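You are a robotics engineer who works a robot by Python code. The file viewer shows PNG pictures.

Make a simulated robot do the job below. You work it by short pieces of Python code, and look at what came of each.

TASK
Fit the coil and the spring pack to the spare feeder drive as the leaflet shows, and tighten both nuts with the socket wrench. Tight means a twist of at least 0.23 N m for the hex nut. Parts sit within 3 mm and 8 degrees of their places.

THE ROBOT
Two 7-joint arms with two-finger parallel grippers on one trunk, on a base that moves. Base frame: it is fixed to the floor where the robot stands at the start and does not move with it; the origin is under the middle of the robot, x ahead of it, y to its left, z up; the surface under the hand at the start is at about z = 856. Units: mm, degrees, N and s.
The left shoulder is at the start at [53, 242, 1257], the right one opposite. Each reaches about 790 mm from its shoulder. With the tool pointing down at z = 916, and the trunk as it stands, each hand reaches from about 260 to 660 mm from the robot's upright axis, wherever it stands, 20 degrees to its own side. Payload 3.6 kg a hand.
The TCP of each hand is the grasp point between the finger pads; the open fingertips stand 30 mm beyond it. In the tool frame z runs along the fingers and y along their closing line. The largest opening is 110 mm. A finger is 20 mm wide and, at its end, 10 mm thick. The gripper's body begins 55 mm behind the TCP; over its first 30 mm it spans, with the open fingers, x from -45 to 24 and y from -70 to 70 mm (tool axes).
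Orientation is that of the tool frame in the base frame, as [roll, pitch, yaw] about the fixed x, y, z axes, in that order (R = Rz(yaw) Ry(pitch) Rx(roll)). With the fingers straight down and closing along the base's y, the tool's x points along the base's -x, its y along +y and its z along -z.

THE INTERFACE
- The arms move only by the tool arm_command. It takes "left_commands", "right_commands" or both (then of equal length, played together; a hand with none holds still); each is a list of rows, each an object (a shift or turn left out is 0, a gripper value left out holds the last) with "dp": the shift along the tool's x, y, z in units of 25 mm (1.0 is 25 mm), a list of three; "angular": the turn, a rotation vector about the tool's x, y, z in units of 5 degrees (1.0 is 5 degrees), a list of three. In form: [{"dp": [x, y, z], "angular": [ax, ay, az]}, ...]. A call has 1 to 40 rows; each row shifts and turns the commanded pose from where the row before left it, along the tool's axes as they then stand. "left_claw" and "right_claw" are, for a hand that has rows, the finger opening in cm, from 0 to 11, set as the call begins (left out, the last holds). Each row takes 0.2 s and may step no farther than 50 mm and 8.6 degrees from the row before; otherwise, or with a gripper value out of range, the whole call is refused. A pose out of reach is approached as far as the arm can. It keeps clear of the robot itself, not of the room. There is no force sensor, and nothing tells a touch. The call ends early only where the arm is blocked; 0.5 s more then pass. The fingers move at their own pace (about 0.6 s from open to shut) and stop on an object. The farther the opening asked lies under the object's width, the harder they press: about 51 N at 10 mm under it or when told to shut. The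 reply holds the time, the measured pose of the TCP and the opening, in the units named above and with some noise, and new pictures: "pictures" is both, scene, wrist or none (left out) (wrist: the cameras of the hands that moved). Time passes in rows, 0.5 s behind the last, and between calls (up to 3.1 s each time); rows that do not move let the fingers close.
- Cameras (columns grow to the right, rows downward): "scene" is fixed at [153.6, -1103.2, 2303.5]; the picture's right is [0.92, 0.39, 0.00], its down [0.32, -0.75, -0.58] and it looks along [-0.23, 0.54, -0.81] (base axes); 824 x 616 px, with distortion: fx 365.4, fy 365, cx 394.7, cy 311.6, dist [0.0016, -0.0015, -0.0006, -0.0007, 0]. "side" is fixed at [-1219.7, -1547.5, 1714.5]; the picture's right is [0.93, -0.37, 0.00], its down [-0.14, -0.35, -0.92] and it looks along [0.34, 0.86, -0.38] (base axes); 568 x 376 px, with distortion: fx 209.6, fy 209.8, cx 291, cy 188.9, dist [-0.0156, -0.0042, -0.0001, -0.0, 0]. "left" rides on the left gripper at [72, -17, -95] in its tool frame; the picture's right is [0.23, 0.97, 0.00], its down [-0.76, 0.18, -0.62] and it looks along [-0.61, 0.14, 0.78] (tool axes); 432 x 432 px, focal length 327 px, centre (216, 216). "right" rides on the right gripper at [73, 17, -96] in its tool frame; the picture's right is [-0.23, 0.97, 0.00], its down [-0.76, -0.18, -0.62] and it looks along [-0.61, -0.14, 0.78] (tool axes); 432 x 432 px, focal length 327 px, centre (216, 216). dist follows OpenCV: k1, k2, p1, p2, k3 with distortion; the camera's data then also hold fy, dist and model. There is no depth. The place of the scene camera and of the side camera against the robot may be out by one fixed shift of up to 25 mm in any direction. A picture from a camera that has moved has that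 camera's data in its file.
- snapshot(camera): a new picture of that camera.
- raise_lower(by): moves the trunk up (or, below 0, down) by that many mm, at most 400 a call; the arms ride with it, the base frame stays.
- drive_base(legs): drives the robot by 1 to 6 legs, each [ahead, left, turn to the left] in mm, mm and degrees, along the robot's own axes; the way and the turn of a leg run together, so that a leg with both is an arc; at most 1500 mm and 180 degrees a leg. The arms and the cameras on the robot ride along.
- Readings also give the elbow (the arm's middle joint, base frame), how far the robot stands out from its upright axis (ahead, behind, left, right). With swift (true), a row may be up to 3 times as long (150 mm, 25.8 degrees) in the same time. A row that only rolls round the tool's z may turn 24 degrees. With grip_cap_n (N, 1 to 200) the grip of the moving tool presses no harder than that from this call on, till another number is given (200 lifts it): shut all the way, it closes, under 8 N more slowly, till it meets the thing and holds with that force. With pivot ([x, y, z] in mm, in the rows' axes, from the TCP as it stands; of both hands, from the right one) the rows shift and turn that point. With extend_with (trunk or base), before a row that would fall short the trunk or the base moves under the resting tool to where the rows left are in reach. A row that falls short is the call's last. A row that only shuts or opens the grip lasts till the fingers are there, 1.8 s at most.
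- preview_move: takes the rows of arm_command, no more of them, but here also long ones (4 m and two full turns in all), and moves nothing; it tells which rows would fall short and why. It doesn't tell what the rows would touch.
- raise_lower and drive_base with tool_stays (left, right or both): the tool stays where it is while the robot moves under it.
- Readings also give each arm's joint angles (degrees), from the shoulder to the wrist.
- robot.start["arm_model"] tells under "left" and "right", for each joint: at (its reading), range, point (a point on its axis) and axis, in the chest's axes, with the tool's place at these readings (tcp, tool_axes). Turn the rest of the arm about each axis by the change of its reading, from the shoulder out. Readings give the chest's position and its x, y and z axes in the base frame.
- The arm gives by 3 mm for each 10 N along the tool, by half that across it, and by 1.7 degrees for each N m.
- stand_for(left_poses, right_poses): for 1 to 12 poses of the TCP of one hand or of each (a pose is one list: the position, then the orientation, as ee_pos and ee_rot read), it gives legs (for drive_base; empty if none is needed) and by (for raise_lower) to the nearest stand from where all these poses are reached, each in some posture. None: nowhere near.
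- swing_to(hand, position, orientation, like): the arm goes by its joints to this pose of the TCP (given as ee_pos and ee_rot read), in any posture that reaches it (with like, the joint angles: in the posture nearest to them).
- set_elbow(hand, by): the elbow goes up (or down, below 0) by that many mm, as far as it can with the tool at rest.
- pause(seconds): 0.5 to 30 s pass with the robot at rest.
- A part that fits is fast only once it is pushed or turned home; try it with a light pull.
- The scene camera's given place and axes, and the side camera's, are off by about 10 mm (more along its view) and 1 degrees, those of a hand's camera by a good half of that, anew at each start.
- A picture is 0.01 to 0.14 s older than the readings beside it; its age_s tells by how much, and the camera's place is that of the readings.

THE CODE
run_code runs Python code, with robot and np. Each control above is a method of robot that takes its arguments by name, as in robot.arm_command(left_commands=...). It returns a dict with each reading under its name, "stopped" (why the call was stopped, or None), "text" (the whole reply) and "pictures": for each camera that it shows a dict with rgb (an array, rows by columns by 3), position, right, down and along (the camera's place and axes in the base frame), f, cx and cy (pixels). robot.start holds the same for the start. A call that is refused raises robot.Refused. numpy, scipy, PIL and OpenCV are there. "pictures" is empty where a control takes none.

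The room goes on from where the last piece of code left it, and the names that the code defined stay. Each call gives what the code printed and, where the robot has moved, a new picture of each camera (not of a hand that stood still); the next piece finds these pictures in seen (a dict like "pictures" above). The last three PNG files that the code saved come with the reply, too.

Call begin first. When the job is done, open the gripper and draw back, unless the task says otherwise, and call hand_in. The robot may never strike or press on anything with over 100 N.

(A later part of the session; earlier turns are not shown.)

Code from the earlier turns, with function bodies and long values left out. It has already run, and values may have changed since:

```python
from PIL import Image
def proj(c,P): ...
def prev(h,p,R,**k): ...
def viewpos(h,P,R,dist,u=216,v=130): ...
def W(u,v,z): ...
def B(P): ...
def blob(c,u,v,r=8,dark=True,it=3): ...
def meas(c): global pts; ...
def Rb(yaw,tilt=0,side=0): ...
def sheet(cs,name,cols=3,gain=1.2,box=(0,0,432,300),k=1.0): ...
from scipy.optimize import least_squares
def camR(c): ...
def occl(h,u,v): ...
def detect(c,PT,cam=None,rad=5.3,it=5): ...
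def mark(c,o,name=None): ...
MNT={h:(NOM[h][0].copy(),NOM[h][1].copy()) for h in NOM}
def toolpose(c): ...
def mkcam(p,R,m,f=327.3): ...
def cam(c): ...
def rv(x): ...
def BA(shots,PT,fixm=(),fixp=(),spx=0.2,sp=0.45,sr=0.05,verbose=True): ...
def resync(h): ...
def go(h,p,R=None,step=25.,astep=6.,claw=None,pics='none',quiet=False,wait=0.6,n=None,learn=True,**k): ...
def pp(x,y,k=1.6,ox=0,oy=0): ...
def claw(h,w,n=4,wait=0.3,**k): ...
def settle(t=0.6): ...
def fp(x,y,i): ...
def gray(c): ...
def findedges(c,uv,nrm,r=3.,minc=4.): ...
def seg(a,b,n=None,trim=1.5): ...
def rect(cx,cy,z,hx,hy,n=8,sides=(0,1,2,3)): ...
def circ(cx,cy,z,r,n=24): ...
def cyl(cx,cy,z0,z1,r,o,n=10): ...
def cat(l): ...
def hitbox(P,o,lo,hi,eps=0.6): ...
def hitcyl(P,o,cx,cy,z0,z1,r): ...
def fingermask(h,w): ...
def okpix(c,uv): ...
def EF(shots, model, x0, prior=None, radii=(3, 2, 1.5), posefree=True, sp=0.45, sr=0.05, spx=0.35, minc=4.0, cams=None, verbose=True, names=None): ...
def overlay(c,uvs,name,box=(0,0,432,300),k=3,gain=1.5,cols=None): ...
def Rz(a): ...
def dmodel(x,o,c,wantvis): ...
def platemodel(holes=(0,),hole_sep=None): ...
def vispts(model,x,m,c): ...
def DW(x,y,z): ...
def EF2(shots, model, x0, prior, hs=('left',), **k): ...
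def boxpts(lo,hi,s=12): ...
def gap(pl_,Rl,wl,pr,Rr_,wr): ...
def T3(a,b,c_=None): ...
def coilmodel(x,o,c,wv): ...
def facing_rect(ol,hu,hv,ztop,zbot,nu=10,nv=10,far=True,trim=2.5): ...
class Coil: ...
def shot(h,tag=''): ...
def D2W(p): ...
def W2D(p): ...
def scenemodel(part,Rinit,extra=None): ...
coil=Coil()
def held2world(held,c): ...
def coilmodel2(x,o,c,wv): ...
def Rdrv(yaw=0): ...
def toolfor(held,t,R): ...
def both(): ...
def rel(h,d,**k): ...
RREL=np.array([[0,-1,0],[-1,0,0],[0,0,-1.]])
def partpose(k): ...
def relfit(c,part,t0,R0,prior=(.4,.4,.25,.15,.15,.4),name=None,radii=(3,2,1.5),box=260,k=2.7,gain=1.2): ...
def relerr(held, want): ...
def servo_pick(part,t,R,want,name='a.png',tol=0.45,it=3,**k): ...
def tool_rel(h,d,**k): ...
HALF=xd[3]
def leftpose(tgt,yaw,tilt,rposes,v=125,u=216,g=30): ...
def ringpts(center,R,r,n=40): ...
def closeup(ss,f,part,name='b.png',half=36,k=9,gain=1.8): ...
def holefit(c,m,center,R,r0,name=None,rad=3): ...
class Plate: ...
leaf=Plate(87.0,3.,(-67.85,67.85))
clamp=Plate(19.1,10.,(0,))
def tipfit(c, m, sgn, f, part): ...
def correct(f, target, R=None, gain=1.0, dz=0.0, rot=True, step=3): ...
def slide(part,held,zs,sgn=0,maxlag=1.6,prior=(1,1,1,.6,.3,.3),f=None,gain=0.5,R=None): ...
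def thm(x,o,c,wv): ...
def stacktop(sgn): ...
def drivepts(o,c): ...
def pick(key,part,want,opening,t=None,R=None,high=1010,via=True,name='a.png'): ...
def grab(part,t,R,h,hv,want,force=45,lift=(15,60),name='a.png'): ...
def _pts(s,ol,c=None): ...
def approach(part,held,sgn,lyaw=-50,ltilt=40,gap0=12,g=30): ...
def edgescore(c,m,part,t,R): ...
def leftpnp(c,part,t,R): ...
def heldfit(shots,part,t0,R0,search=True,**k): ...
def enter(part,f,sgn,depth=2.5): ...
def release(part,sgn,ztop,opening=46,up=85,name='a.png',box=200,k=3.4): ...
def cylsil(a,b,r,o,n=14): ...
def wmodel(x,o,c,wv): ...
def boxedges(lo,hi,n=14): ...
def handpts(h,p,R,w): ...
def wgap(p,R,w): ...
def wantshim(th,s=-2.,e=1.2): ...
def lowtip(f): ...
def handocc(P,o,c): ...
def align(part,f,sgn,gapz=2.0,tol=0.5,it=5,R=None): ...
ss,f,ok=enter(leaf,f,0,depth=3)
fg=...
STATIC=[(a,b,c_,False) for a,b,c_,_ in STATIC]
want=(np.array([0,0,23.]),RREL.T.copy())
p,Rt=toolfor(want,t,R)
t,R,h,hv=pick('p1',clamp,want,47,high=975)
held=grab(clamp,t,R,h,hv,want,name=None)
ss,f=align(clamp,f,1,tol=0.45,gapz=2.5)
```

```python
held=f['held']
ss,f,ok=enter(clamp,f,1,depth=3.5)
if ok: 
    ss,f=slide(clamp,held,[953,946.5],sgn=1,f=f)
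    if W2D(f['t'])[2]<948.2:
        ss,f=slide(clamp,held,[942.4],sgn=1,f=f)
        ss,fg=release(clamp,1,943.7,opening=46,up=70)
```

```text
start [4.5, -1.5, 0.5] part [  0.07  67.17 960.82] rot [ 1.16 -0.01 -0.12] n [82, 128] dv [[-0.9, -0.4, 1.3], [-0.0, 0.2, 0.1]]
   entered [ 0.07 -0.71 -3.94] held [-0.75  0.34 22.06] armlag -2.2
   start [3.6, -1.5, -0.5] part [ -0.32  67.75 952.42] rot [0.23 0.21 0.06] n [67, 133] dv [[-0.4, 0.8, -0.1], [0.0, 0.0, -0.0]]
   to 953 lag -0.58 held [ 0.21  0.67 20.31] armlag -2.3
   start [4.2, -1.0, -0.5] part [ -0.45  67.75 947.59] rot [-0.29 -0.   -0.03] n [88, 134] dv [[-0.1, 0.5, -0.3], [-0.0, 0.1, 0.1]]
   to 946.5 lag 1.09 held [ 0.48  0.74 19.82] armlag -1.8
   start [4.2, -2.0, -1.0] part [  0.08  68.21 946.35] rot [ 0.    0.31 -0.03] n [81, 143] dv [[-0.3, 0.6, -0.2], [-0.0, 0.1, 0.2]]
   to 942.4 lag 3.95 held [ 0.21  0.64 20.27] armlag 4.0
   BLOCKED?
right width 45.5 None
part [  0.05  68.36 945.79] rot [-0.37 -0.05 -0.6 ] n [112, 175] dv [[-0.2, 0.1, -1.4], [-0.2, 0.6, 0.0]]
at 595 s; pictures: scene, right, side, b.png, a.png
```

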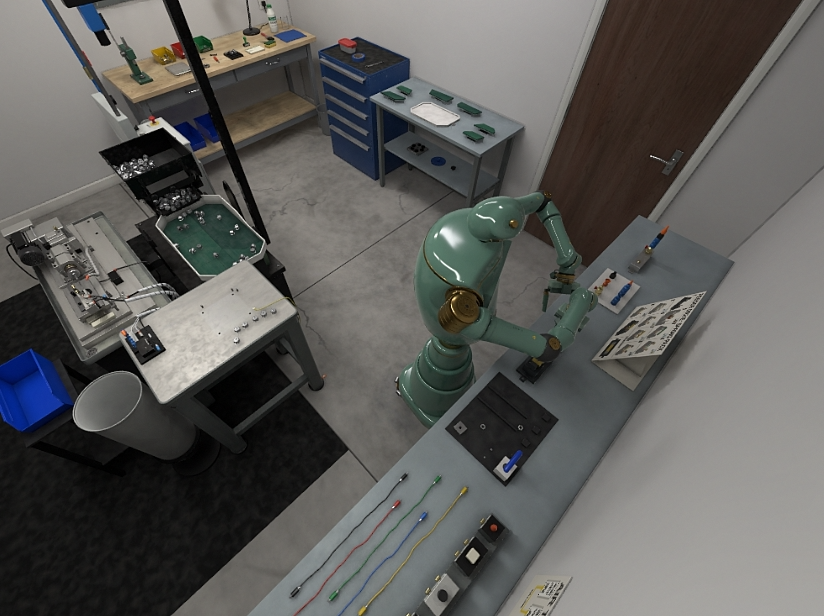

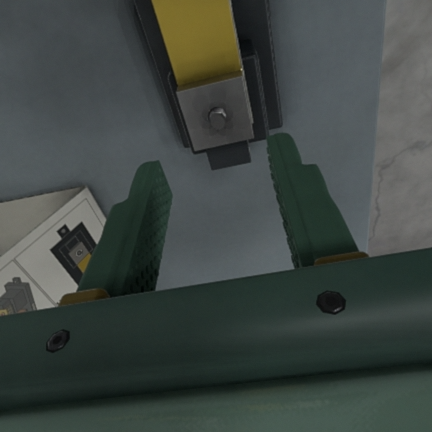

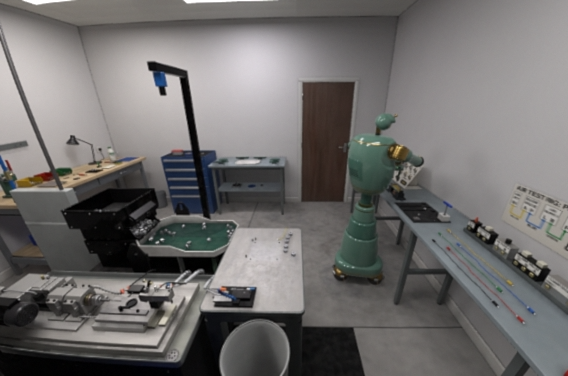

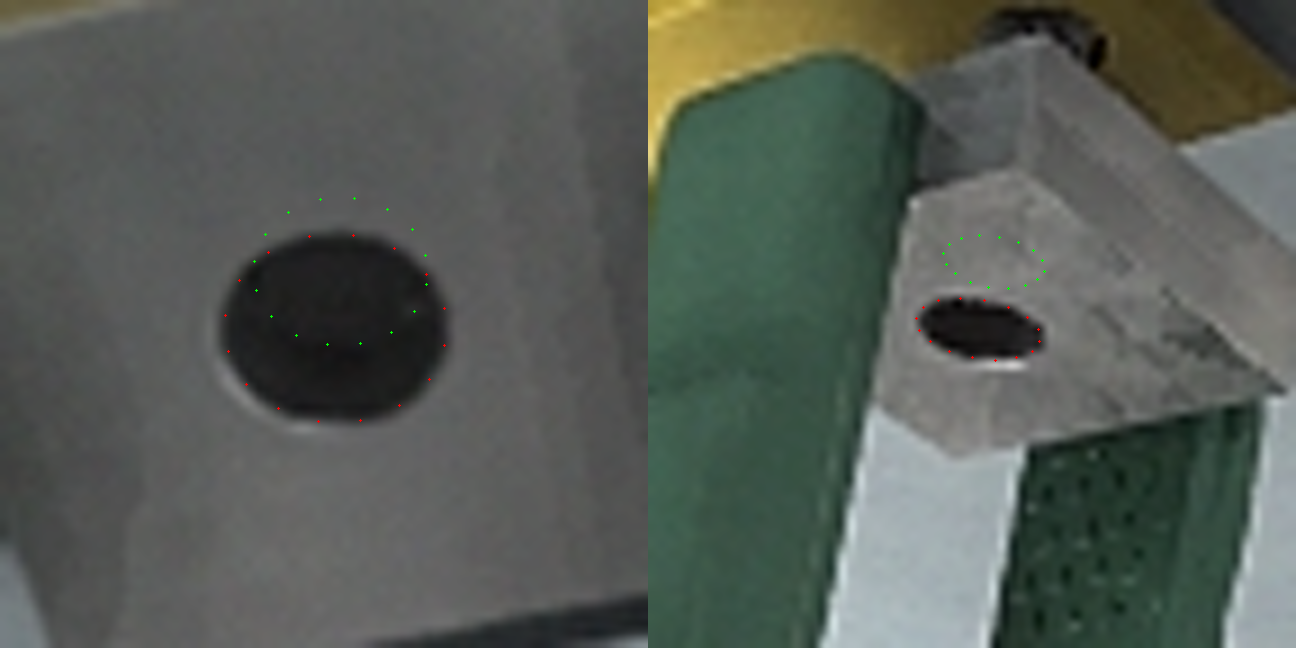

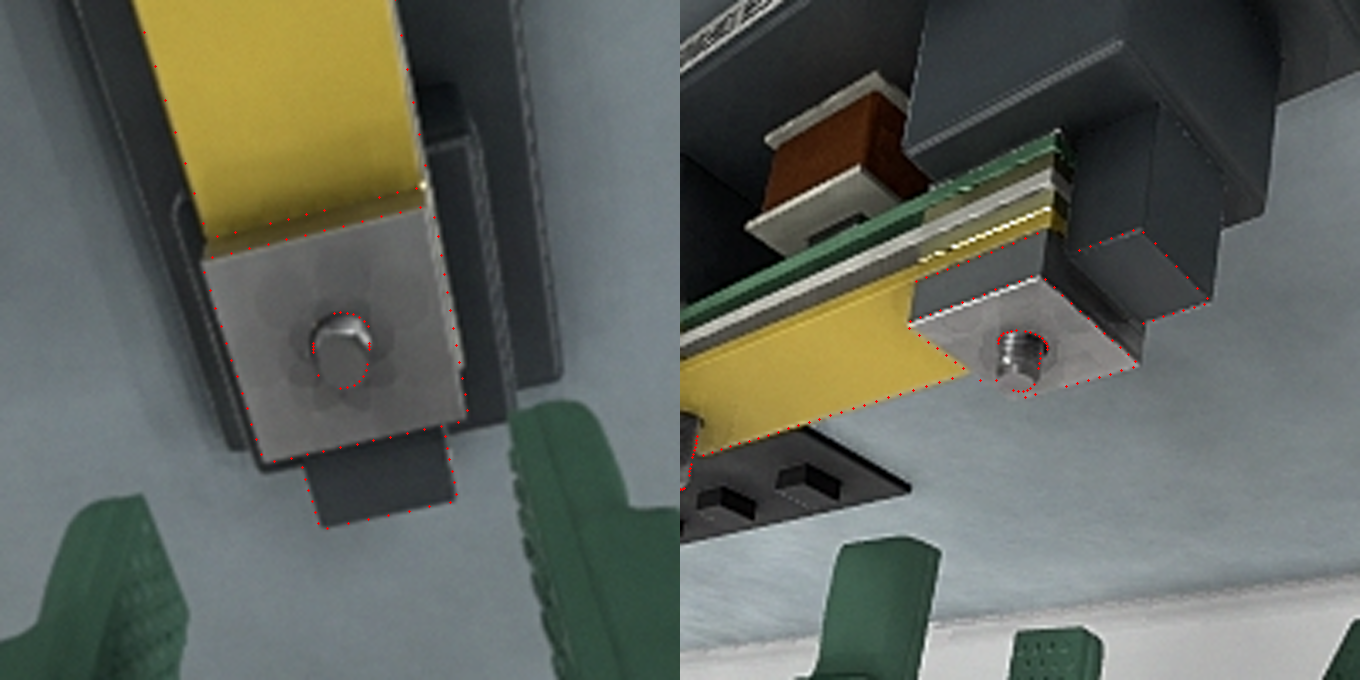

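```python
cl=ss[1]; m=fg['cams'][1]
overlay(cl,[proj(m,np.array([D2W([-19.3,87,z]) for z in (911.6,915.6,920.6,924.6,929.6,933.6,945.6)])),proj(m,np.array([D2W([-19.3,48.8,z]) for z in (911.6,915.6,920.6,924.6,929.6,933.6,945.6)]))],'a.png',box=(180,45,290,145),k=10,gain=1.8);
```

```text
at 595 s; pictures: a.png
```

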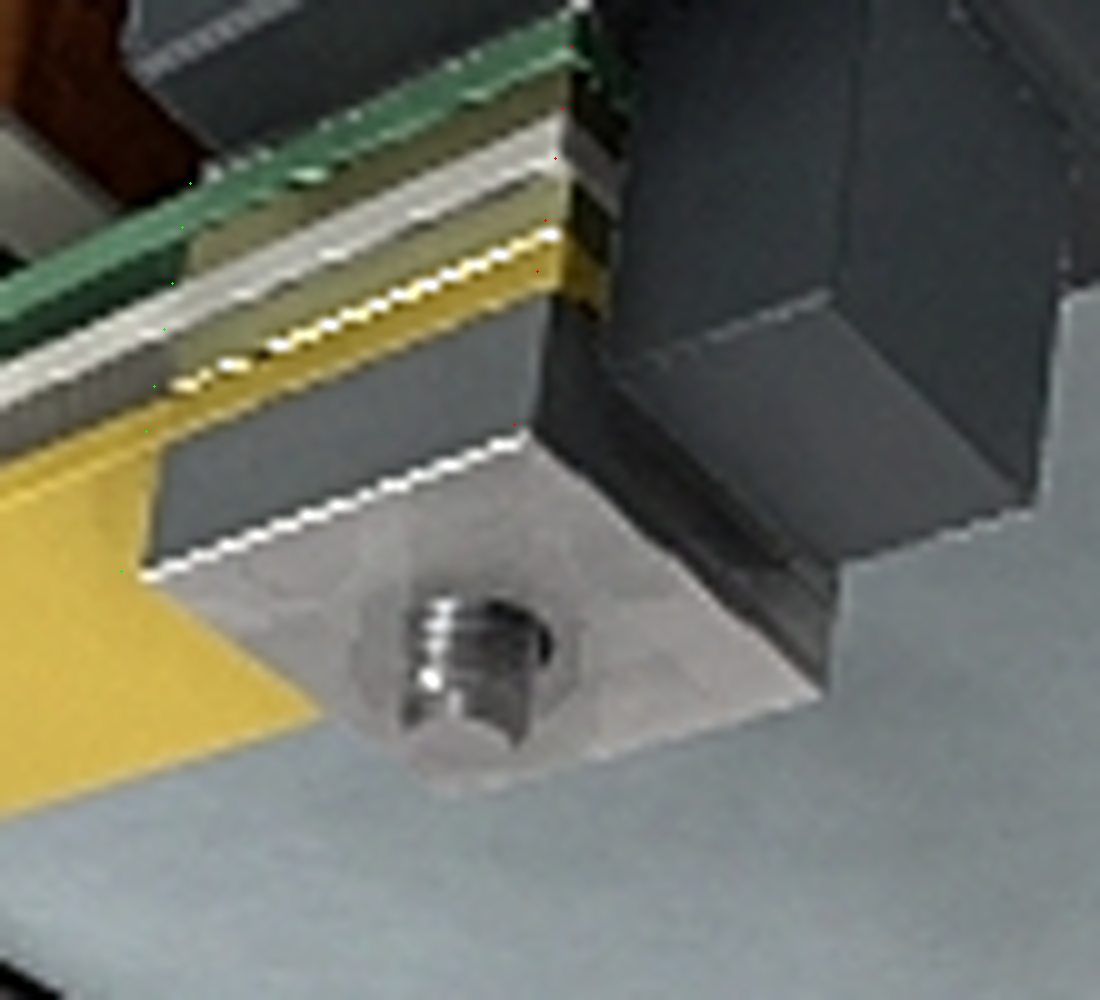

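```python
clamp.th=11.6; STATIC.append((clamp,fg['t'],fg['R'],True))
want=(np.array([0,0,22.5]),RREL.T.copy())
go('right',W(510,-250,1010),step=25,quiet=True)
go('right',W(480,-430,975),step=25,quiet=True)
t,R=partpose('p2'); p,Rt=toolfor(want,t,R); prev('right',p+[0,0,60],Rt)
t,R,h,hv=pick('p2',clamp,want,47,high=955,name=None)
held=grab(clamp,t,R,h,hv,want,name=None,lift=(15,45))
go('right',W(510,-330,1000),step=25,quiet=True)
ss,f=approach(clamp,held,-1,lyaw=-50,ltilt=40)
ss,f=align(clamp,f,-1,tol=0.45,gapz=2.5)
```

```text
every row is in reach
right B [ 411.58 -452.89  954.3 ] err [-0.17  0.91 -0.7 ] rerr [-0.21 -0.08  0.02] w 46.8 q [41, 94, -98, 133, 60, -57, 11]
right B [ 412.34 -452.13  908.9 ] err [ 0.59  1.66 -0.74] rerr [-0.22 -0.18  0.12] w 46.8 q [38, 87, -100, 125, 53, -53, 13]
  in tool [-0.08  0.86 42.96] need [0.02 0.77 0.46] [-0.12 -0.13  0.05] n 80
  in tool [-0.09  0.81 42.94] need [0.01 0.73 0.44] [-0.11 -0.14  0.03] n 80
  in tool [-0.27 -0.4  41.78] need [-0.14 -0.47 -0.72] [-0.09 -0.17  0.1 ] n 80
  in tool [-0.13 -0.15 42.37] need [-0.03 -0.25 -0.13] [-0.14 -0.13  0.08] n 80
  down [-0.13  0.53 23.02] need(bench) [-0.49  0.09 -0.52] [-0.09 -0.21  0.11]
right width 37.7 None
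  shut [-0.52  0.14 23.5 ] (array([-0.36,  0.14,  1.  ]), array([ 0.01, -0.41,  0.02]))
right B [ 410.15 -454.9   949.4 ] err [-0.82 -1.5  -0.08] rerr [-0.19 -0.06  0.29] w 37.7 q [39, 93, -96, 132, 58, -56, 11]
  lifted [-0.48  0.16 23.43] (array([-0.41,  0.18,  0.93]), array([ 0.06, -0.16,  0.05]))
left [ 389.21   29.28 1053.67] (270, np.float64(32.5099849441539))
right B [ 458.3   -34.47 1030.2 ] err [ 0.39 -0.15 -1.59] rerr [ 0.17 -0.26 -0.28] w 37.7 q [70, 19, -91, 103, 102, -106, 51]
   start [5.2, 1.5, -1.0] part [  1.75 -67.85 979.16] rot [0.55 1.55 0.69] n [83, 169] dv [[0.2, -0.8, 1.2], [0.2, 0.0, 0.0]]
held [-0.84 -0.   24.27]
   start [3.7, -1.5, -1.5] part [ -0.84 -64.63 966.64] rot [ 0.27  0.05 -0.33] n [90, 124] dv [[0.8, 2.2, 0.1], [-0.1, 0.1, 0.2]]
   off [-0.84  3.25  0.28] held [-0.78  0.03 24.05]
   start [5.5, 2.5, -0.5] part [  0.18 -69.87 970.46] rot [ 0.08  0.55 -0.48] n [83, 150] dv [[-0.3, -0.2, 1.6], [-0.4, 0.5, 0.7]]
   off [ 0.18 -1.99  4.1 ] held [-0.95 -0.03 24.39]
   start [5.8, 2.0, -0.5] part [  0.75 -69.34 969.11] rot [-0.21  0.37 -0.5 ] n [75, 149] dv [[0.3, -0.3, 0.2], [-0.0, 0.2, 0.4]]
   off [ 0.75 -1.46  2.75] held [-0.65  0.09 23.88]
   start [3.8, -2.0, -1.5] part [  1.46 -66.55 965.13] rot [ 0.67  0.16 -0.39] n [79, 130] dv [[0.6, 0.2, 0.6], [-0.2, 0.2, 0.4]]
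   off [ 1.46  1.33 -1.23] held [-1.53 -0.2  25.45]
   start [5.4, 2.0, -0.5] part [ -1.52 -66.8  971.08] rot [ 0.27  0.5  -0.49] n [80, 141] dv [[0.0, 0.3, 0.9], [0.1, -0.0, -0.0]]
   off [-1.52  1.08  4.73] held [-0.83  0.03 24.19]
at 634 s; pictures: scene, right, left, side, a.png, b.png
```

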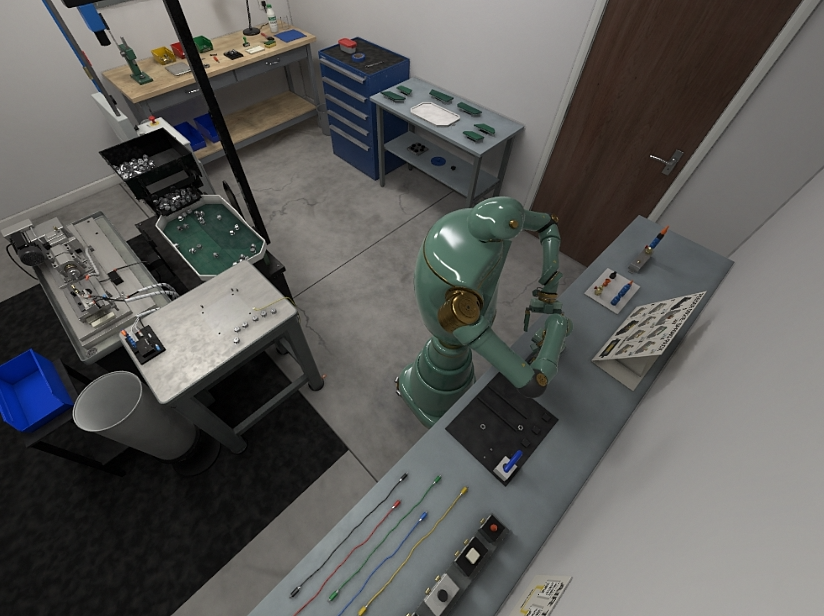

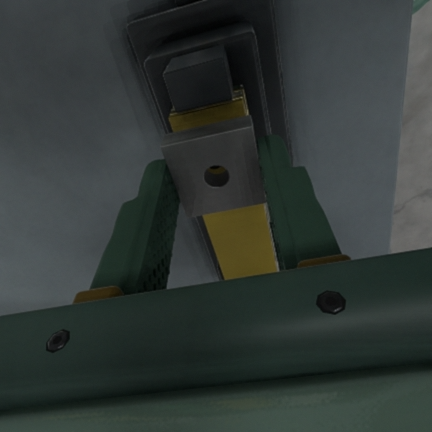

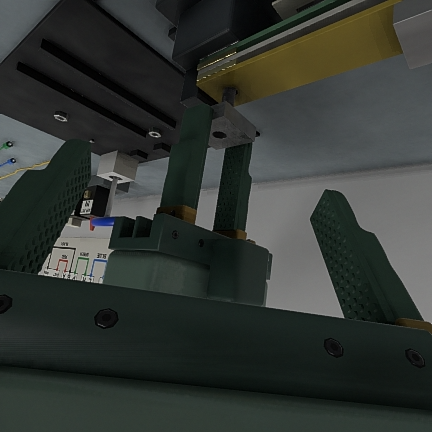

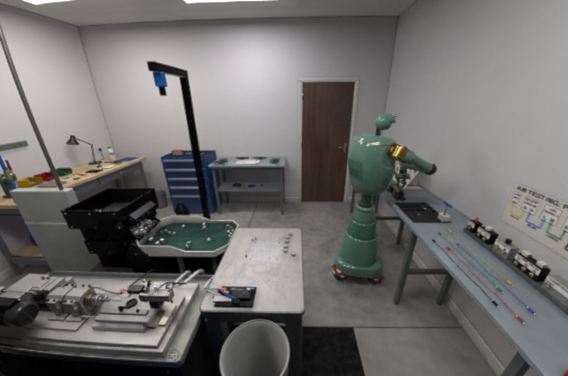

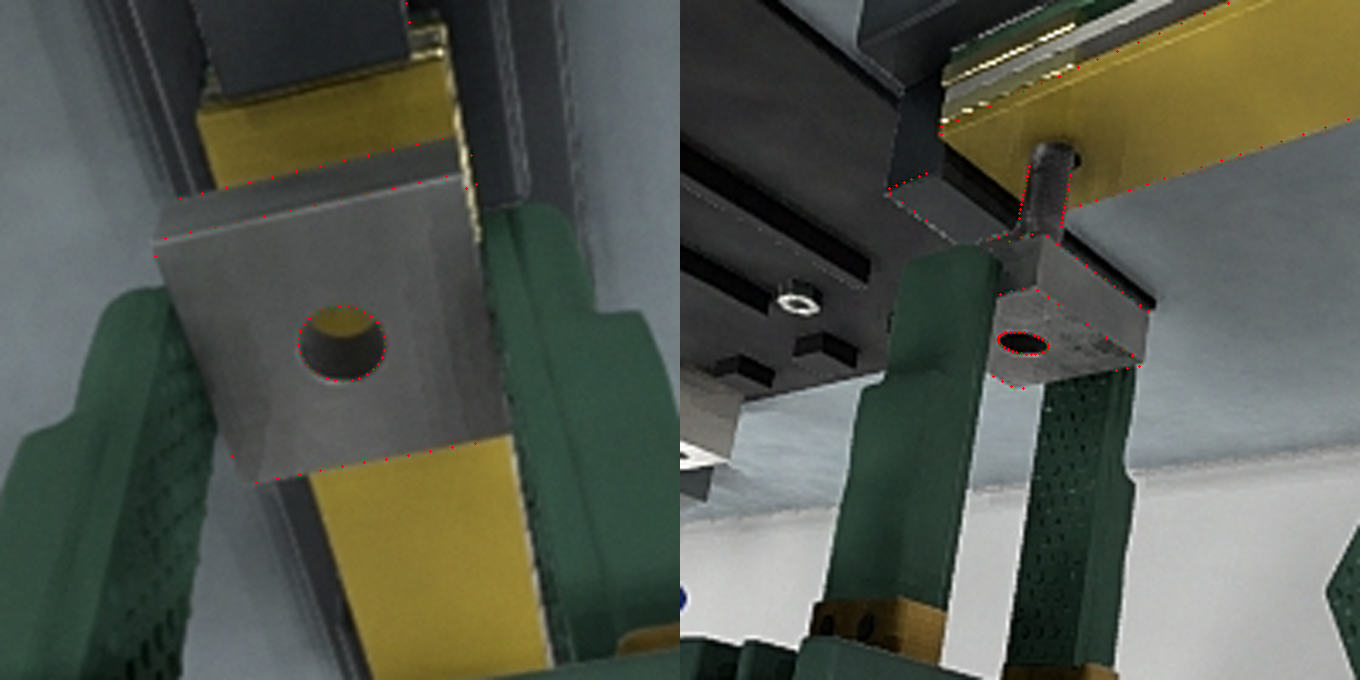

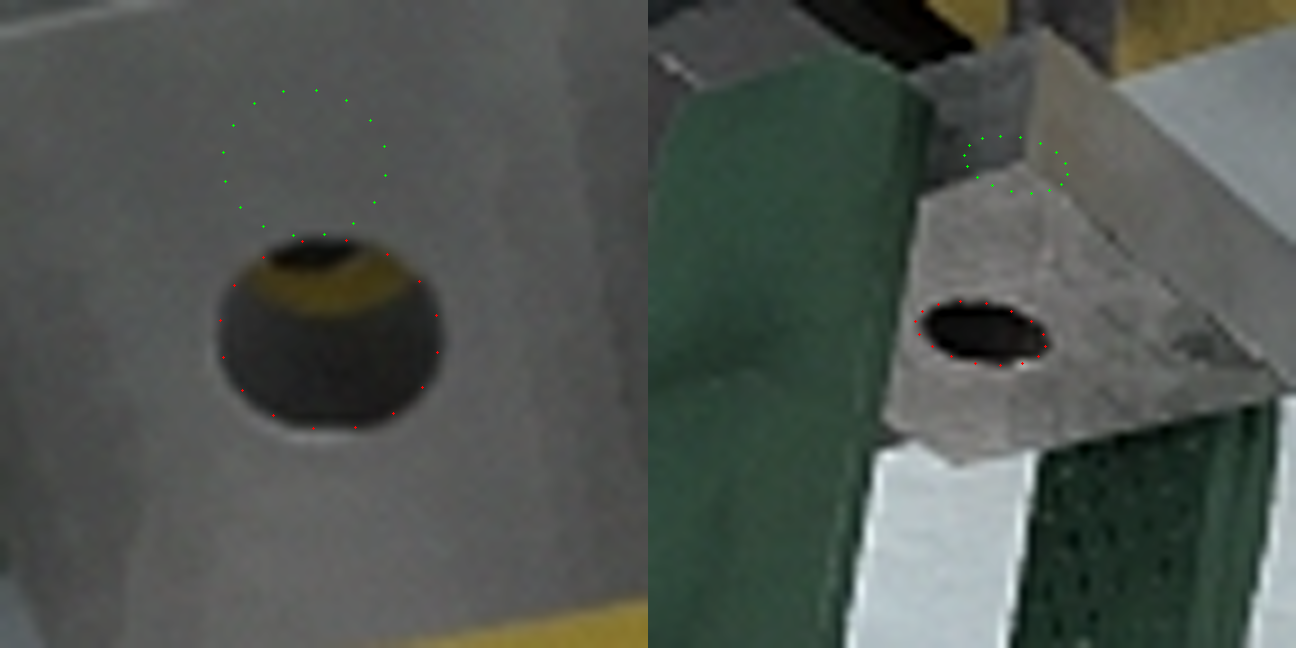

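```python
cr,cl=ss; cr.pop('tp',None); cl.pop('tp',None)
tcam=mkcam(np.zeros(3),np.eye(3),MNT['right'])
def toolfit(c,part,h0,prior=(1,1,2,.3,1,.3),radii=(3,2,1.5),toponly=True):
    def m(x,o,c,wv):
        t=h0[0]+x[:3]; Rm=rv(x[3:6])@h0[1]; P,T,vis=part.pts(Rm.T@(o-t),c)
        if toponly: vis=vis&(np.abs(P[:,2])<0.01)
        return P@Rm.T+t,T@Rm.T,vis
    x,cm_,D,_=EF([c],m,np.zeros(6),prior=prior,posefree=False,cams=[tcam],verbose=False,radii=radii,minc=2.5)
    return (h0[0]+x[:3],rv(x[3:6])@h0[1]),D[0],x
for z0 in (20,22,24):
    hh,D,x=toolfit(cr,clamp,(np.array([0.2-(z0-20.3)*0.58+0.8,0.2,z0]),RREL.T)); print(z0,hh[0],x[3:],D[0].sum())
overlay(cr,[D[1]],'a.png',box=(150,110,280,230),k=6,gain=2.);
t0,R0=held2world(hh,cr); ml,dvl=leftpnp(cl,clamp,t0,R0); print(W2D(t0),dvl)
P,T,vis=clamp.pts(R0.T@(ml['position']-t0))
pR,RR=toolpose(cr); ft=np.concatenate([rect(0,s_*(cr['w']/2+5.5),30,9.7,5,6,)[0] for s_ in (-1,1)])@RR.T+pR
overlay(cl,[proj(ml,(P@R0.T+t0)[vis]),proj(ml,ft)],'b.png',box=(165,70,275,170),k=9,gain=2.);
```

```text
20 [-0.42  0.17 23.49] [-0.06  0.12 -0.02] 58
22 [-0.52  0.15 23.65] [-0.05 -0.01 -0.01] 58
24 [-0.67  0.11 23.92] [-0.03 -0.23  0.  ] 58
[ -1.71 -67.45 969.24] [ 7.84 -2.22 -2.72  0.1   1.52 -0.94]
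at 634 s; pictures: a.png, b.png
```

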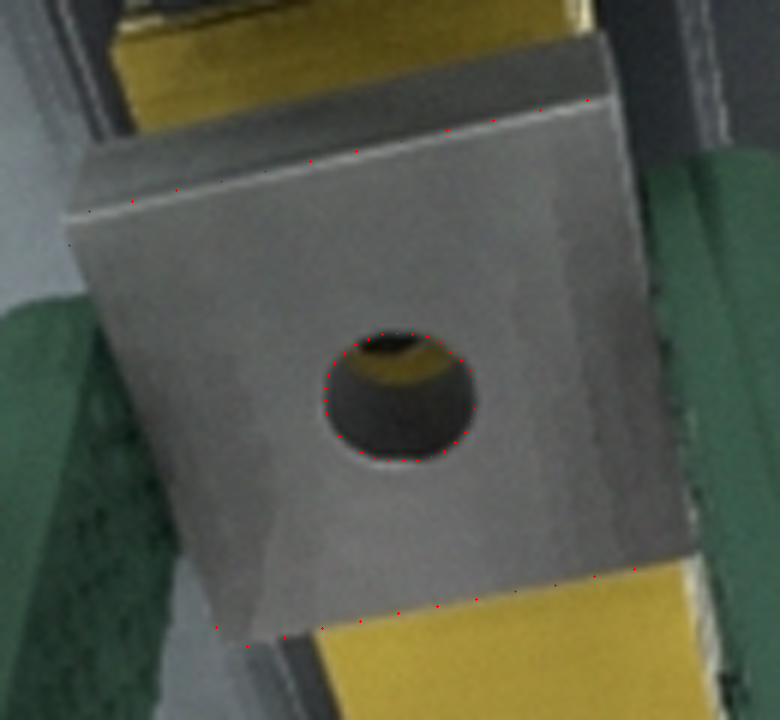

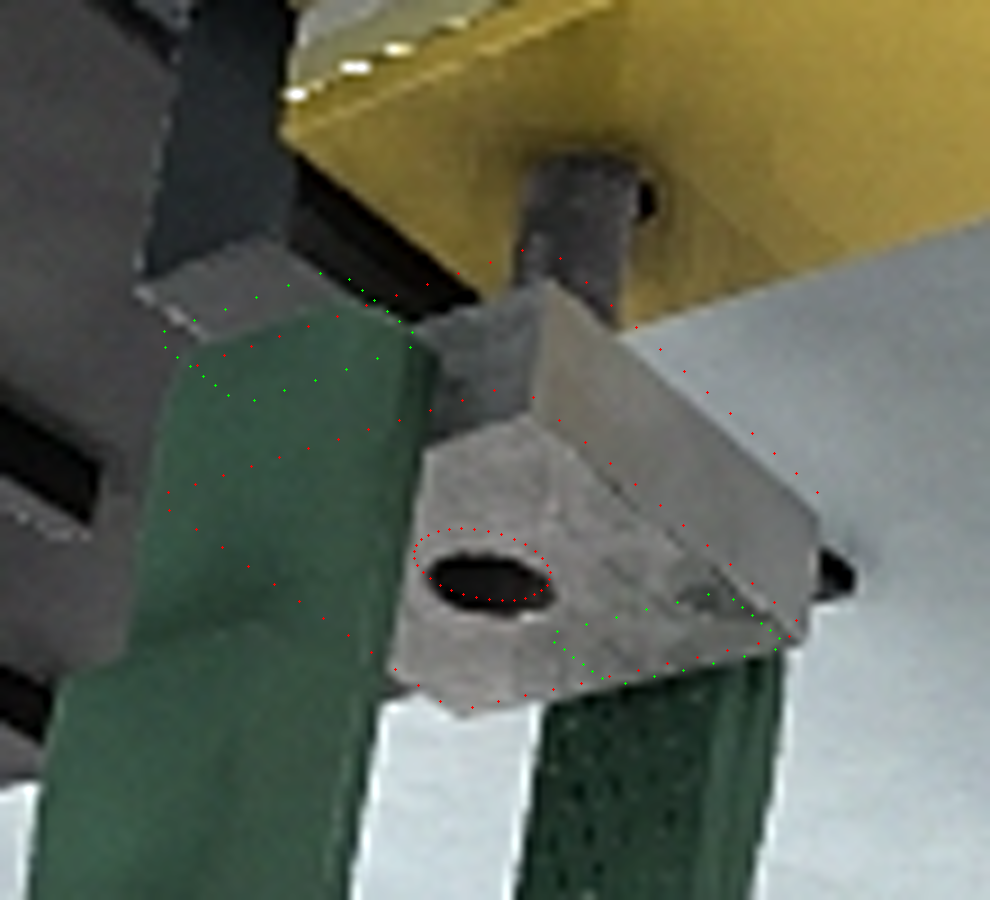

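```python
def rob(r,f=1.5): return np.sign(r)*np.sqrt(2*f*f*(np.sqrt(1+(r/f)**2)-1))
def cau(r,f=1.5): return np.sign(r)*np.sqrt(f*f*np.log1p((r/f)**2))
def EF(shots,model,x0,prior=None,radii=(3,2,1.5),posefree=True,sp=0.45,sr=0.05,spx=0.35,minc=4.,cams=None,verbose=True,names=None):
    x0=np.array(x0,float); n=len(x0); tp=[c.get('tp') or toolpose(c) for c in shots]
    x=np.concatenate([x0,np.zeros(6*len(shots) if posefree else 0)])
    def cms(x):
        if cams is not None: return cams
        return [mkcam(p+x[n+6*i:n+6*i+3],rv(x[n+6*i+3:n+6*i+6])@R,MNT[c['h']]) if posefree else mkcam(p,R,MNT[c['h']]) for i,(c,(p,R)) in enumerate(zip(shots,tp))]
    for j,rad in enumerate(radii):
        D=[]
        for c,cm in zip(shots,cms(x)):
            P,T,vis=model(x[:n],cm['position'],c,True); uv=proj(cm,P); t=proj(cm,P+0.1*T)-uv; t/=np.linalg.norm(t,axis=1,keepdims=True)+1e-12
            nr=np.stack([-t[:,1],t[:,0]],1); vis=vis&okpix(c,uv)&((P-cm['position'])@cm['along']>20)
            d,ok,g=findedges(c,uv,nr,rad,minc); ok&=vis
            D.append((ok,(uv+d[:,None]*nr)[ok],nr[ok],np.minimum(1,g[ok]/12.)))
        L=rob if j==0 else cau
        def res(x):
            r=[]
            for c,cm,(ok,m,nr,w) in zip(shots,cms(x),D):
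                P=model(x[:n],cm['position'],c,False)[0]; r.append(w*L(((proj(cm,P[ok])-m)*nr).sum(1)/spx))
            if posefree: r.append((x[n:].reshape(-1,6)/np.array([sp]*3+[sr]*3)).ravel())
            if prior is not None: r.append((x[:n]-x0)/np.array(prior))
            return np.concatenate(r)
        s=least_squares(res,x,max_nfev=30,x_scale='jac'); x=s.x
    sd=np.sqrt(np.diag(np.linalg.pinv(s.jac.T@s.jac)))
    if verbose:
        print('n',[int(d[0].sum()) for d in D],'med px',round(float(np.median(np.abs(s.fun))*spx),3))
        print('  '.join(f"{(names[i] if names else i)}={x[i]:.2f}({sd[i]:.2f})" for i in range(n)))
    return x[:n],cms(x),D,x[n:].reshape(-1,6)
class FarOnly:
    def __init__(s,p): s.p=p; s.hv=p.hv
    def pts(s,ol,c=None):
        P,T,vis=s.p.pts(ol,c); near=(np.abs(np.abs(P[:,0])-s.p.hu)<0.01)&(P[:,0]*np.sign(ol[0])>0)&(abs(ol[0])>s.p.hu)|(P[:,2]<-0.01)|((np.abs(np.abs(P[:,1])-s.p.hv)<0.01)&(s.p.hv>30))
        return P,T,vis&~near
    def box(s): return s.p.box()
def stacktop(sgn): 
    return max([911.5]+[t[2] for p_,t,R,_ in STATIC if isinstance(p_,(Plate,FarOnly)) and (p_.hv>30 or np.sign(W2D(t)[1])==sgn)])
STATIC=[(FarOnly(a) if (a is leaf and u_) else a,b,c_,u_ or a is coil) for a,b,c_,u_ in STATIC]
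held=(np.array([-0.5,0.15,23.6]),RREL.T.copy())
rel('right',[0,0,3],quiet=True)
go('left',W(374,112,1054),Rb(-42,40),step=15)
for i in range(2):
    ss=both(); f=heldfit(ss,clamp,*held2world(held,ss[0]),prior=(1,1,1,.3,.3,.3),box=300,k=2.3); print(f['held'][0],W2D(held2world(held,dict(ss[0],tp=None))[0]))
```

```text
left B [ 373.69  113.43 1054.5 ] err [-0.31  1.43  0.5 ] rerr [-0.06  0.05 -0.06] w 109.9 q [53, 62, -81, 130, 69, -49, 18]
   start [6.0, 1.5, 1.0] part [ -2.59 -68.27 974.08] rot [-0.4  -1.23 -0.71] n [96, 264] dv [[-0.8, -0.1, 0.7], [0.2, 0.0, -0.2]]
[-0.58  0.16 23.79] [ -1.51 -67.4  972.66]
   start [6.2, 1.5, 1.0] part [ -2.67 -68.21 974.11] rot [-0.37 -1.24 -0.74] n [94, 264] dv [[-0.9, -0.1, 0.8], [0.2, 0.1, -0.2]]
[-0.6   0.15 23.82] [ -1.51 -67.4  972.66]
at 638 s; pictures: scene, right, left, side, a.png
```

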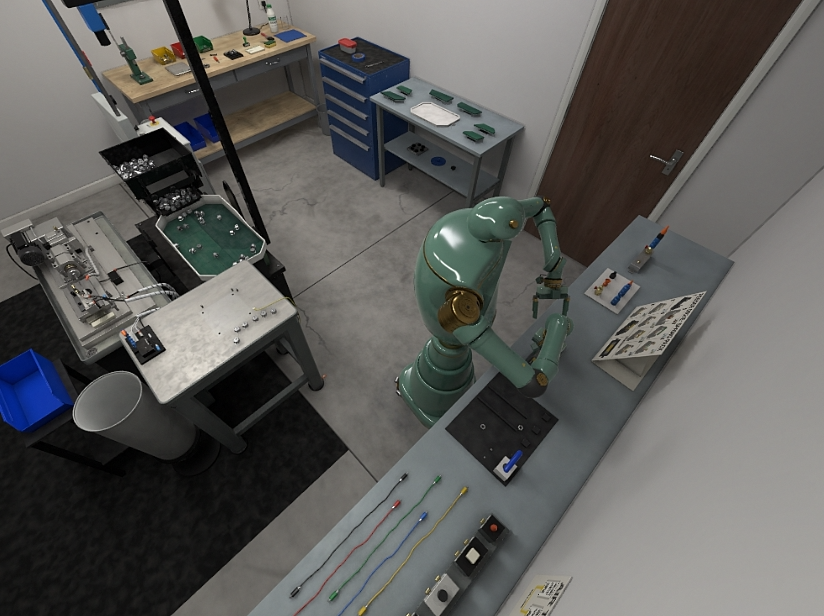

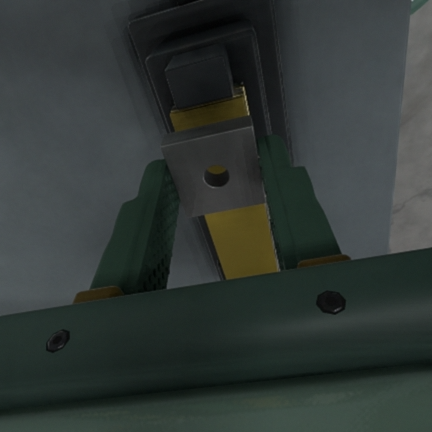

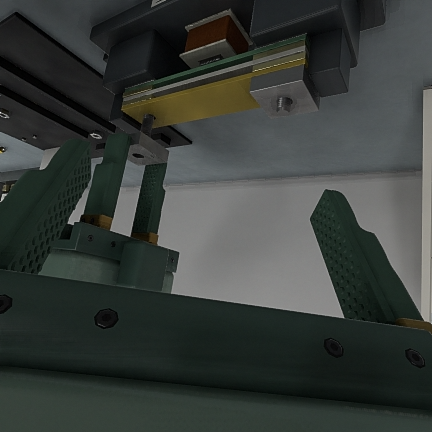

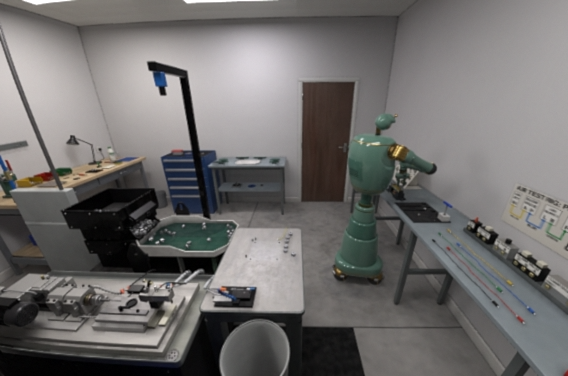

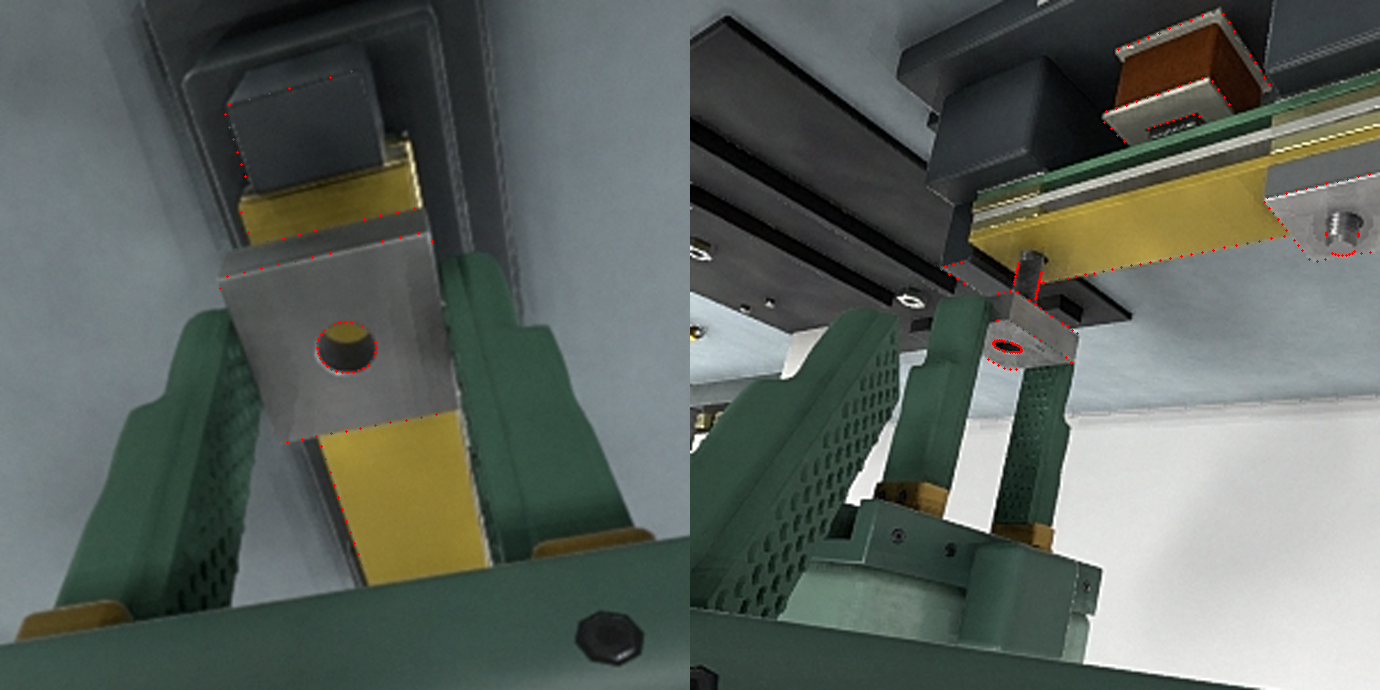

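```python
ss,f=align(clamp,f,-1,tol=0.5,gapz=2.5)
held=f['held']
if np.abs(W2D(f['t'])[:2]-[0,-HALF]).max()<0.6:
  ss,f,ok=enter(clamp,f,-1,depth=3.5)
  if ok: 
    ss,f=slide(clamp,held,[955,948.5],sgn=-1,f=f)
    if W2D(f['t'])[2]<950.2:
        ss,f=slide(clamp,held,[944.6],sgn=-1,f=f)
        ss,fg=release(clamp,-1,945.6,opening=46,up=70)
```

```text
start [6.6, 1.0, 0.5] part [ -0.04 -68.27 968.09] rot [-0.11  0.    0.26] n [99, 257] dv [[-0.1, 0.2, -0.0], [0.3, -0.0, -0.3]]
   off [-0.04 -0.39  1.73] held [-0.42  0.21 23.43]
   start [6.3, 0.5, 1.0] part [ -0.94 -67.39 962.84] rot [-0.16  0.25  0.28] n [91, 236] dv [[0.1, -0.2, 0.1], [0.2, -0.2, -0.3]]
   entered [-0.94  0.49 -3.52] held [-0.39  0.19 23.35] armlag -1.2
   start [5.6, 1.0, 0.5] part [  0.16 -67.48 955.06] rot [-0.38  0.05  0.29] n [92, 228] dv [[-0.1, -0.1, -0.3], [0.1, -0.1, -0.3]]
   to 955 lag 0.06 held [-0.29  0.28 23.18] armlag -0.8
   start [5.2, 1.0, 1.0] part [  1.09 -68.67 948.56] rot [-0.49  0.07  0.09] n [53, 225] dv [[-0.0, -0.3, -0.3], [0.1, -0.0, -0.2]]
   to 948.5 lag 0.06 held [-0.08  0.34 22.84] armlag -1.6
   start [4.7, 1.0, 1.5] part [  0.85 -69.24 945.07] rot [-0.48 -0.14  0.05] n [53, 214] dv [[0.0, -0.4, -0.5], [0.2, -0.1, -0.4]]
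   to 944.6 lag 0.47 held [-0.06  0.41 22.79] armlag -0.7
right width 45.5 None
part [ -0.42 -67.5  946.07] rot [-0.02  0.07 -0.19] n [138, 273] dv [[-0.4, 0.7, -1.7], [-0.0, -0.8, -0.6]]
at 651 s; pictures: scene, right, side, b.png, a.png
```

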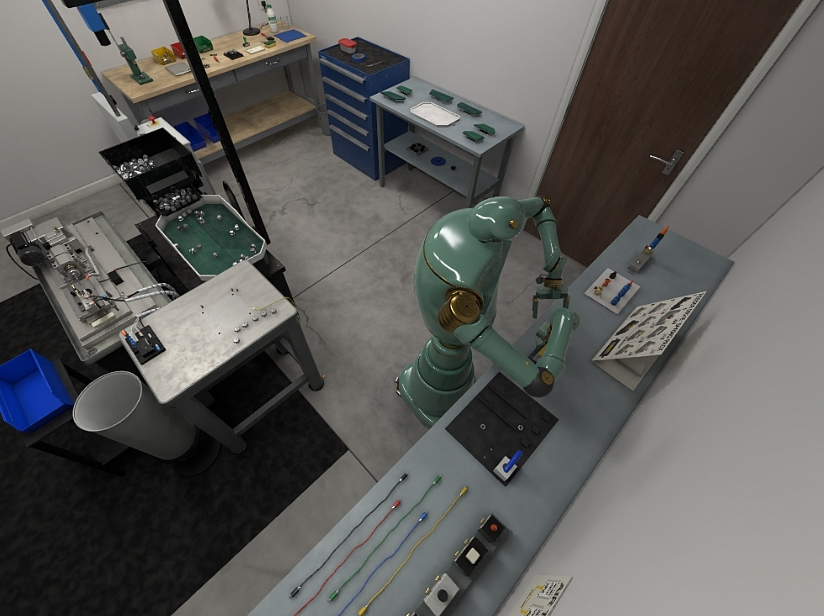

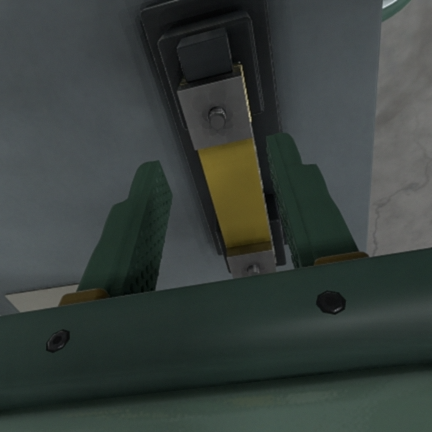

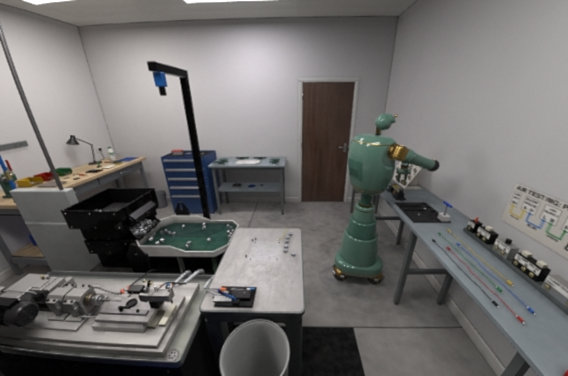

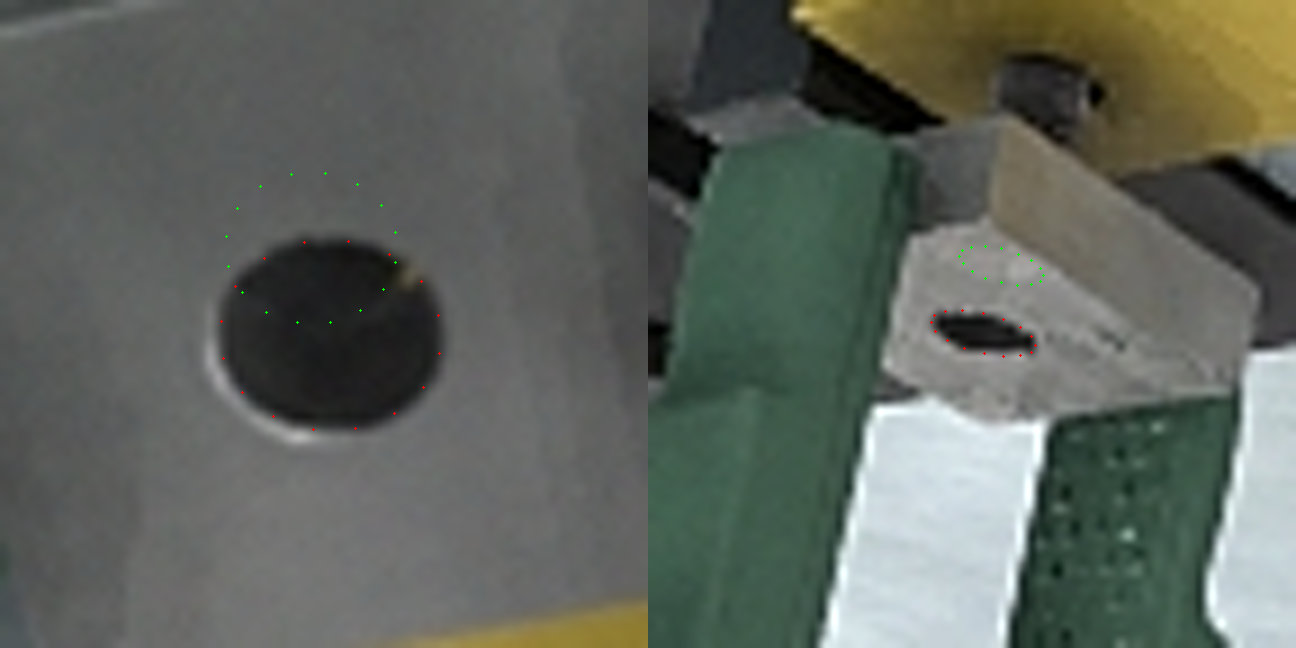

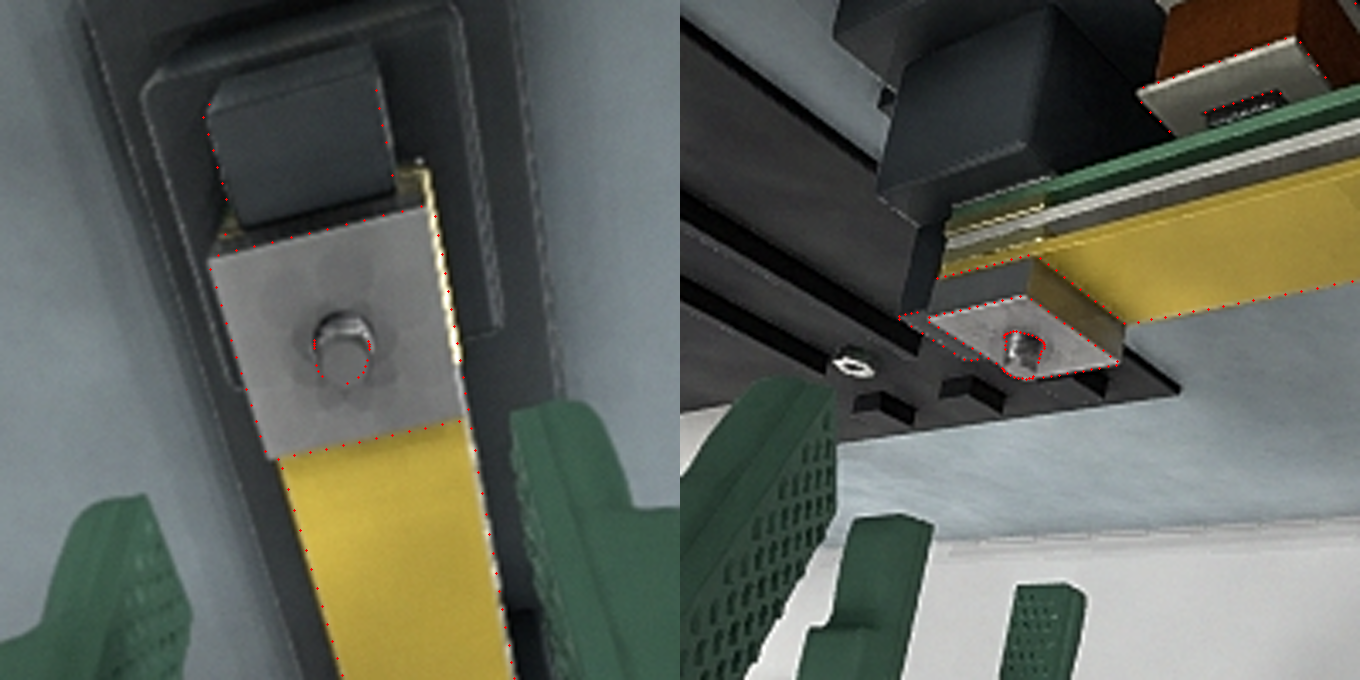

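```python
STATIC.append((clamp,fg['t'],fg['R'],True))
go('right',W(520,-200,1010),Rb(90),step=25,quiet=True,claw=8)
nv=[]
for (yaw,tilt,tg,dist) in [(90,-8,(572.7,-283,864),190),(40,10,(572.7,-283,864),190),(60,-8,(471,-382,864),190),(95,15,(471,-382,864),190)]:
    R=Rb(yaw,tilt); p=viewpos('right',W(*tg),R,dist,v=120); print(B(p),wgap(p,R,80)); go('right',p,R,quiet=True); nv.append(shot('right'))
ims=[]
for c,tg in zip(nv,[(572.7,-283,864)]*2+[(471,-382,864)]*2):
    u,v=proj(cam(c),W(*tg)); ims.append(overlay(c,[],None,box=(int(u)-32,int(v)-32,int(u)+32,int(v)+32),k=5.4,gain=1.5))
Image.fromarray(np.hstack(ims)).save('a.png')
```

```text
[ 573.38 -268.69  942.74] 80.36831248315545
[ 564.92 -290.42  943.31] 61.6415051211235
[ 478.75 -369.95  942.74] 74.75071922044398
[ 473.22 -399.47  942.07] 74.7327307898809
at 663 s; pictures: scene, right, side, a.png
```

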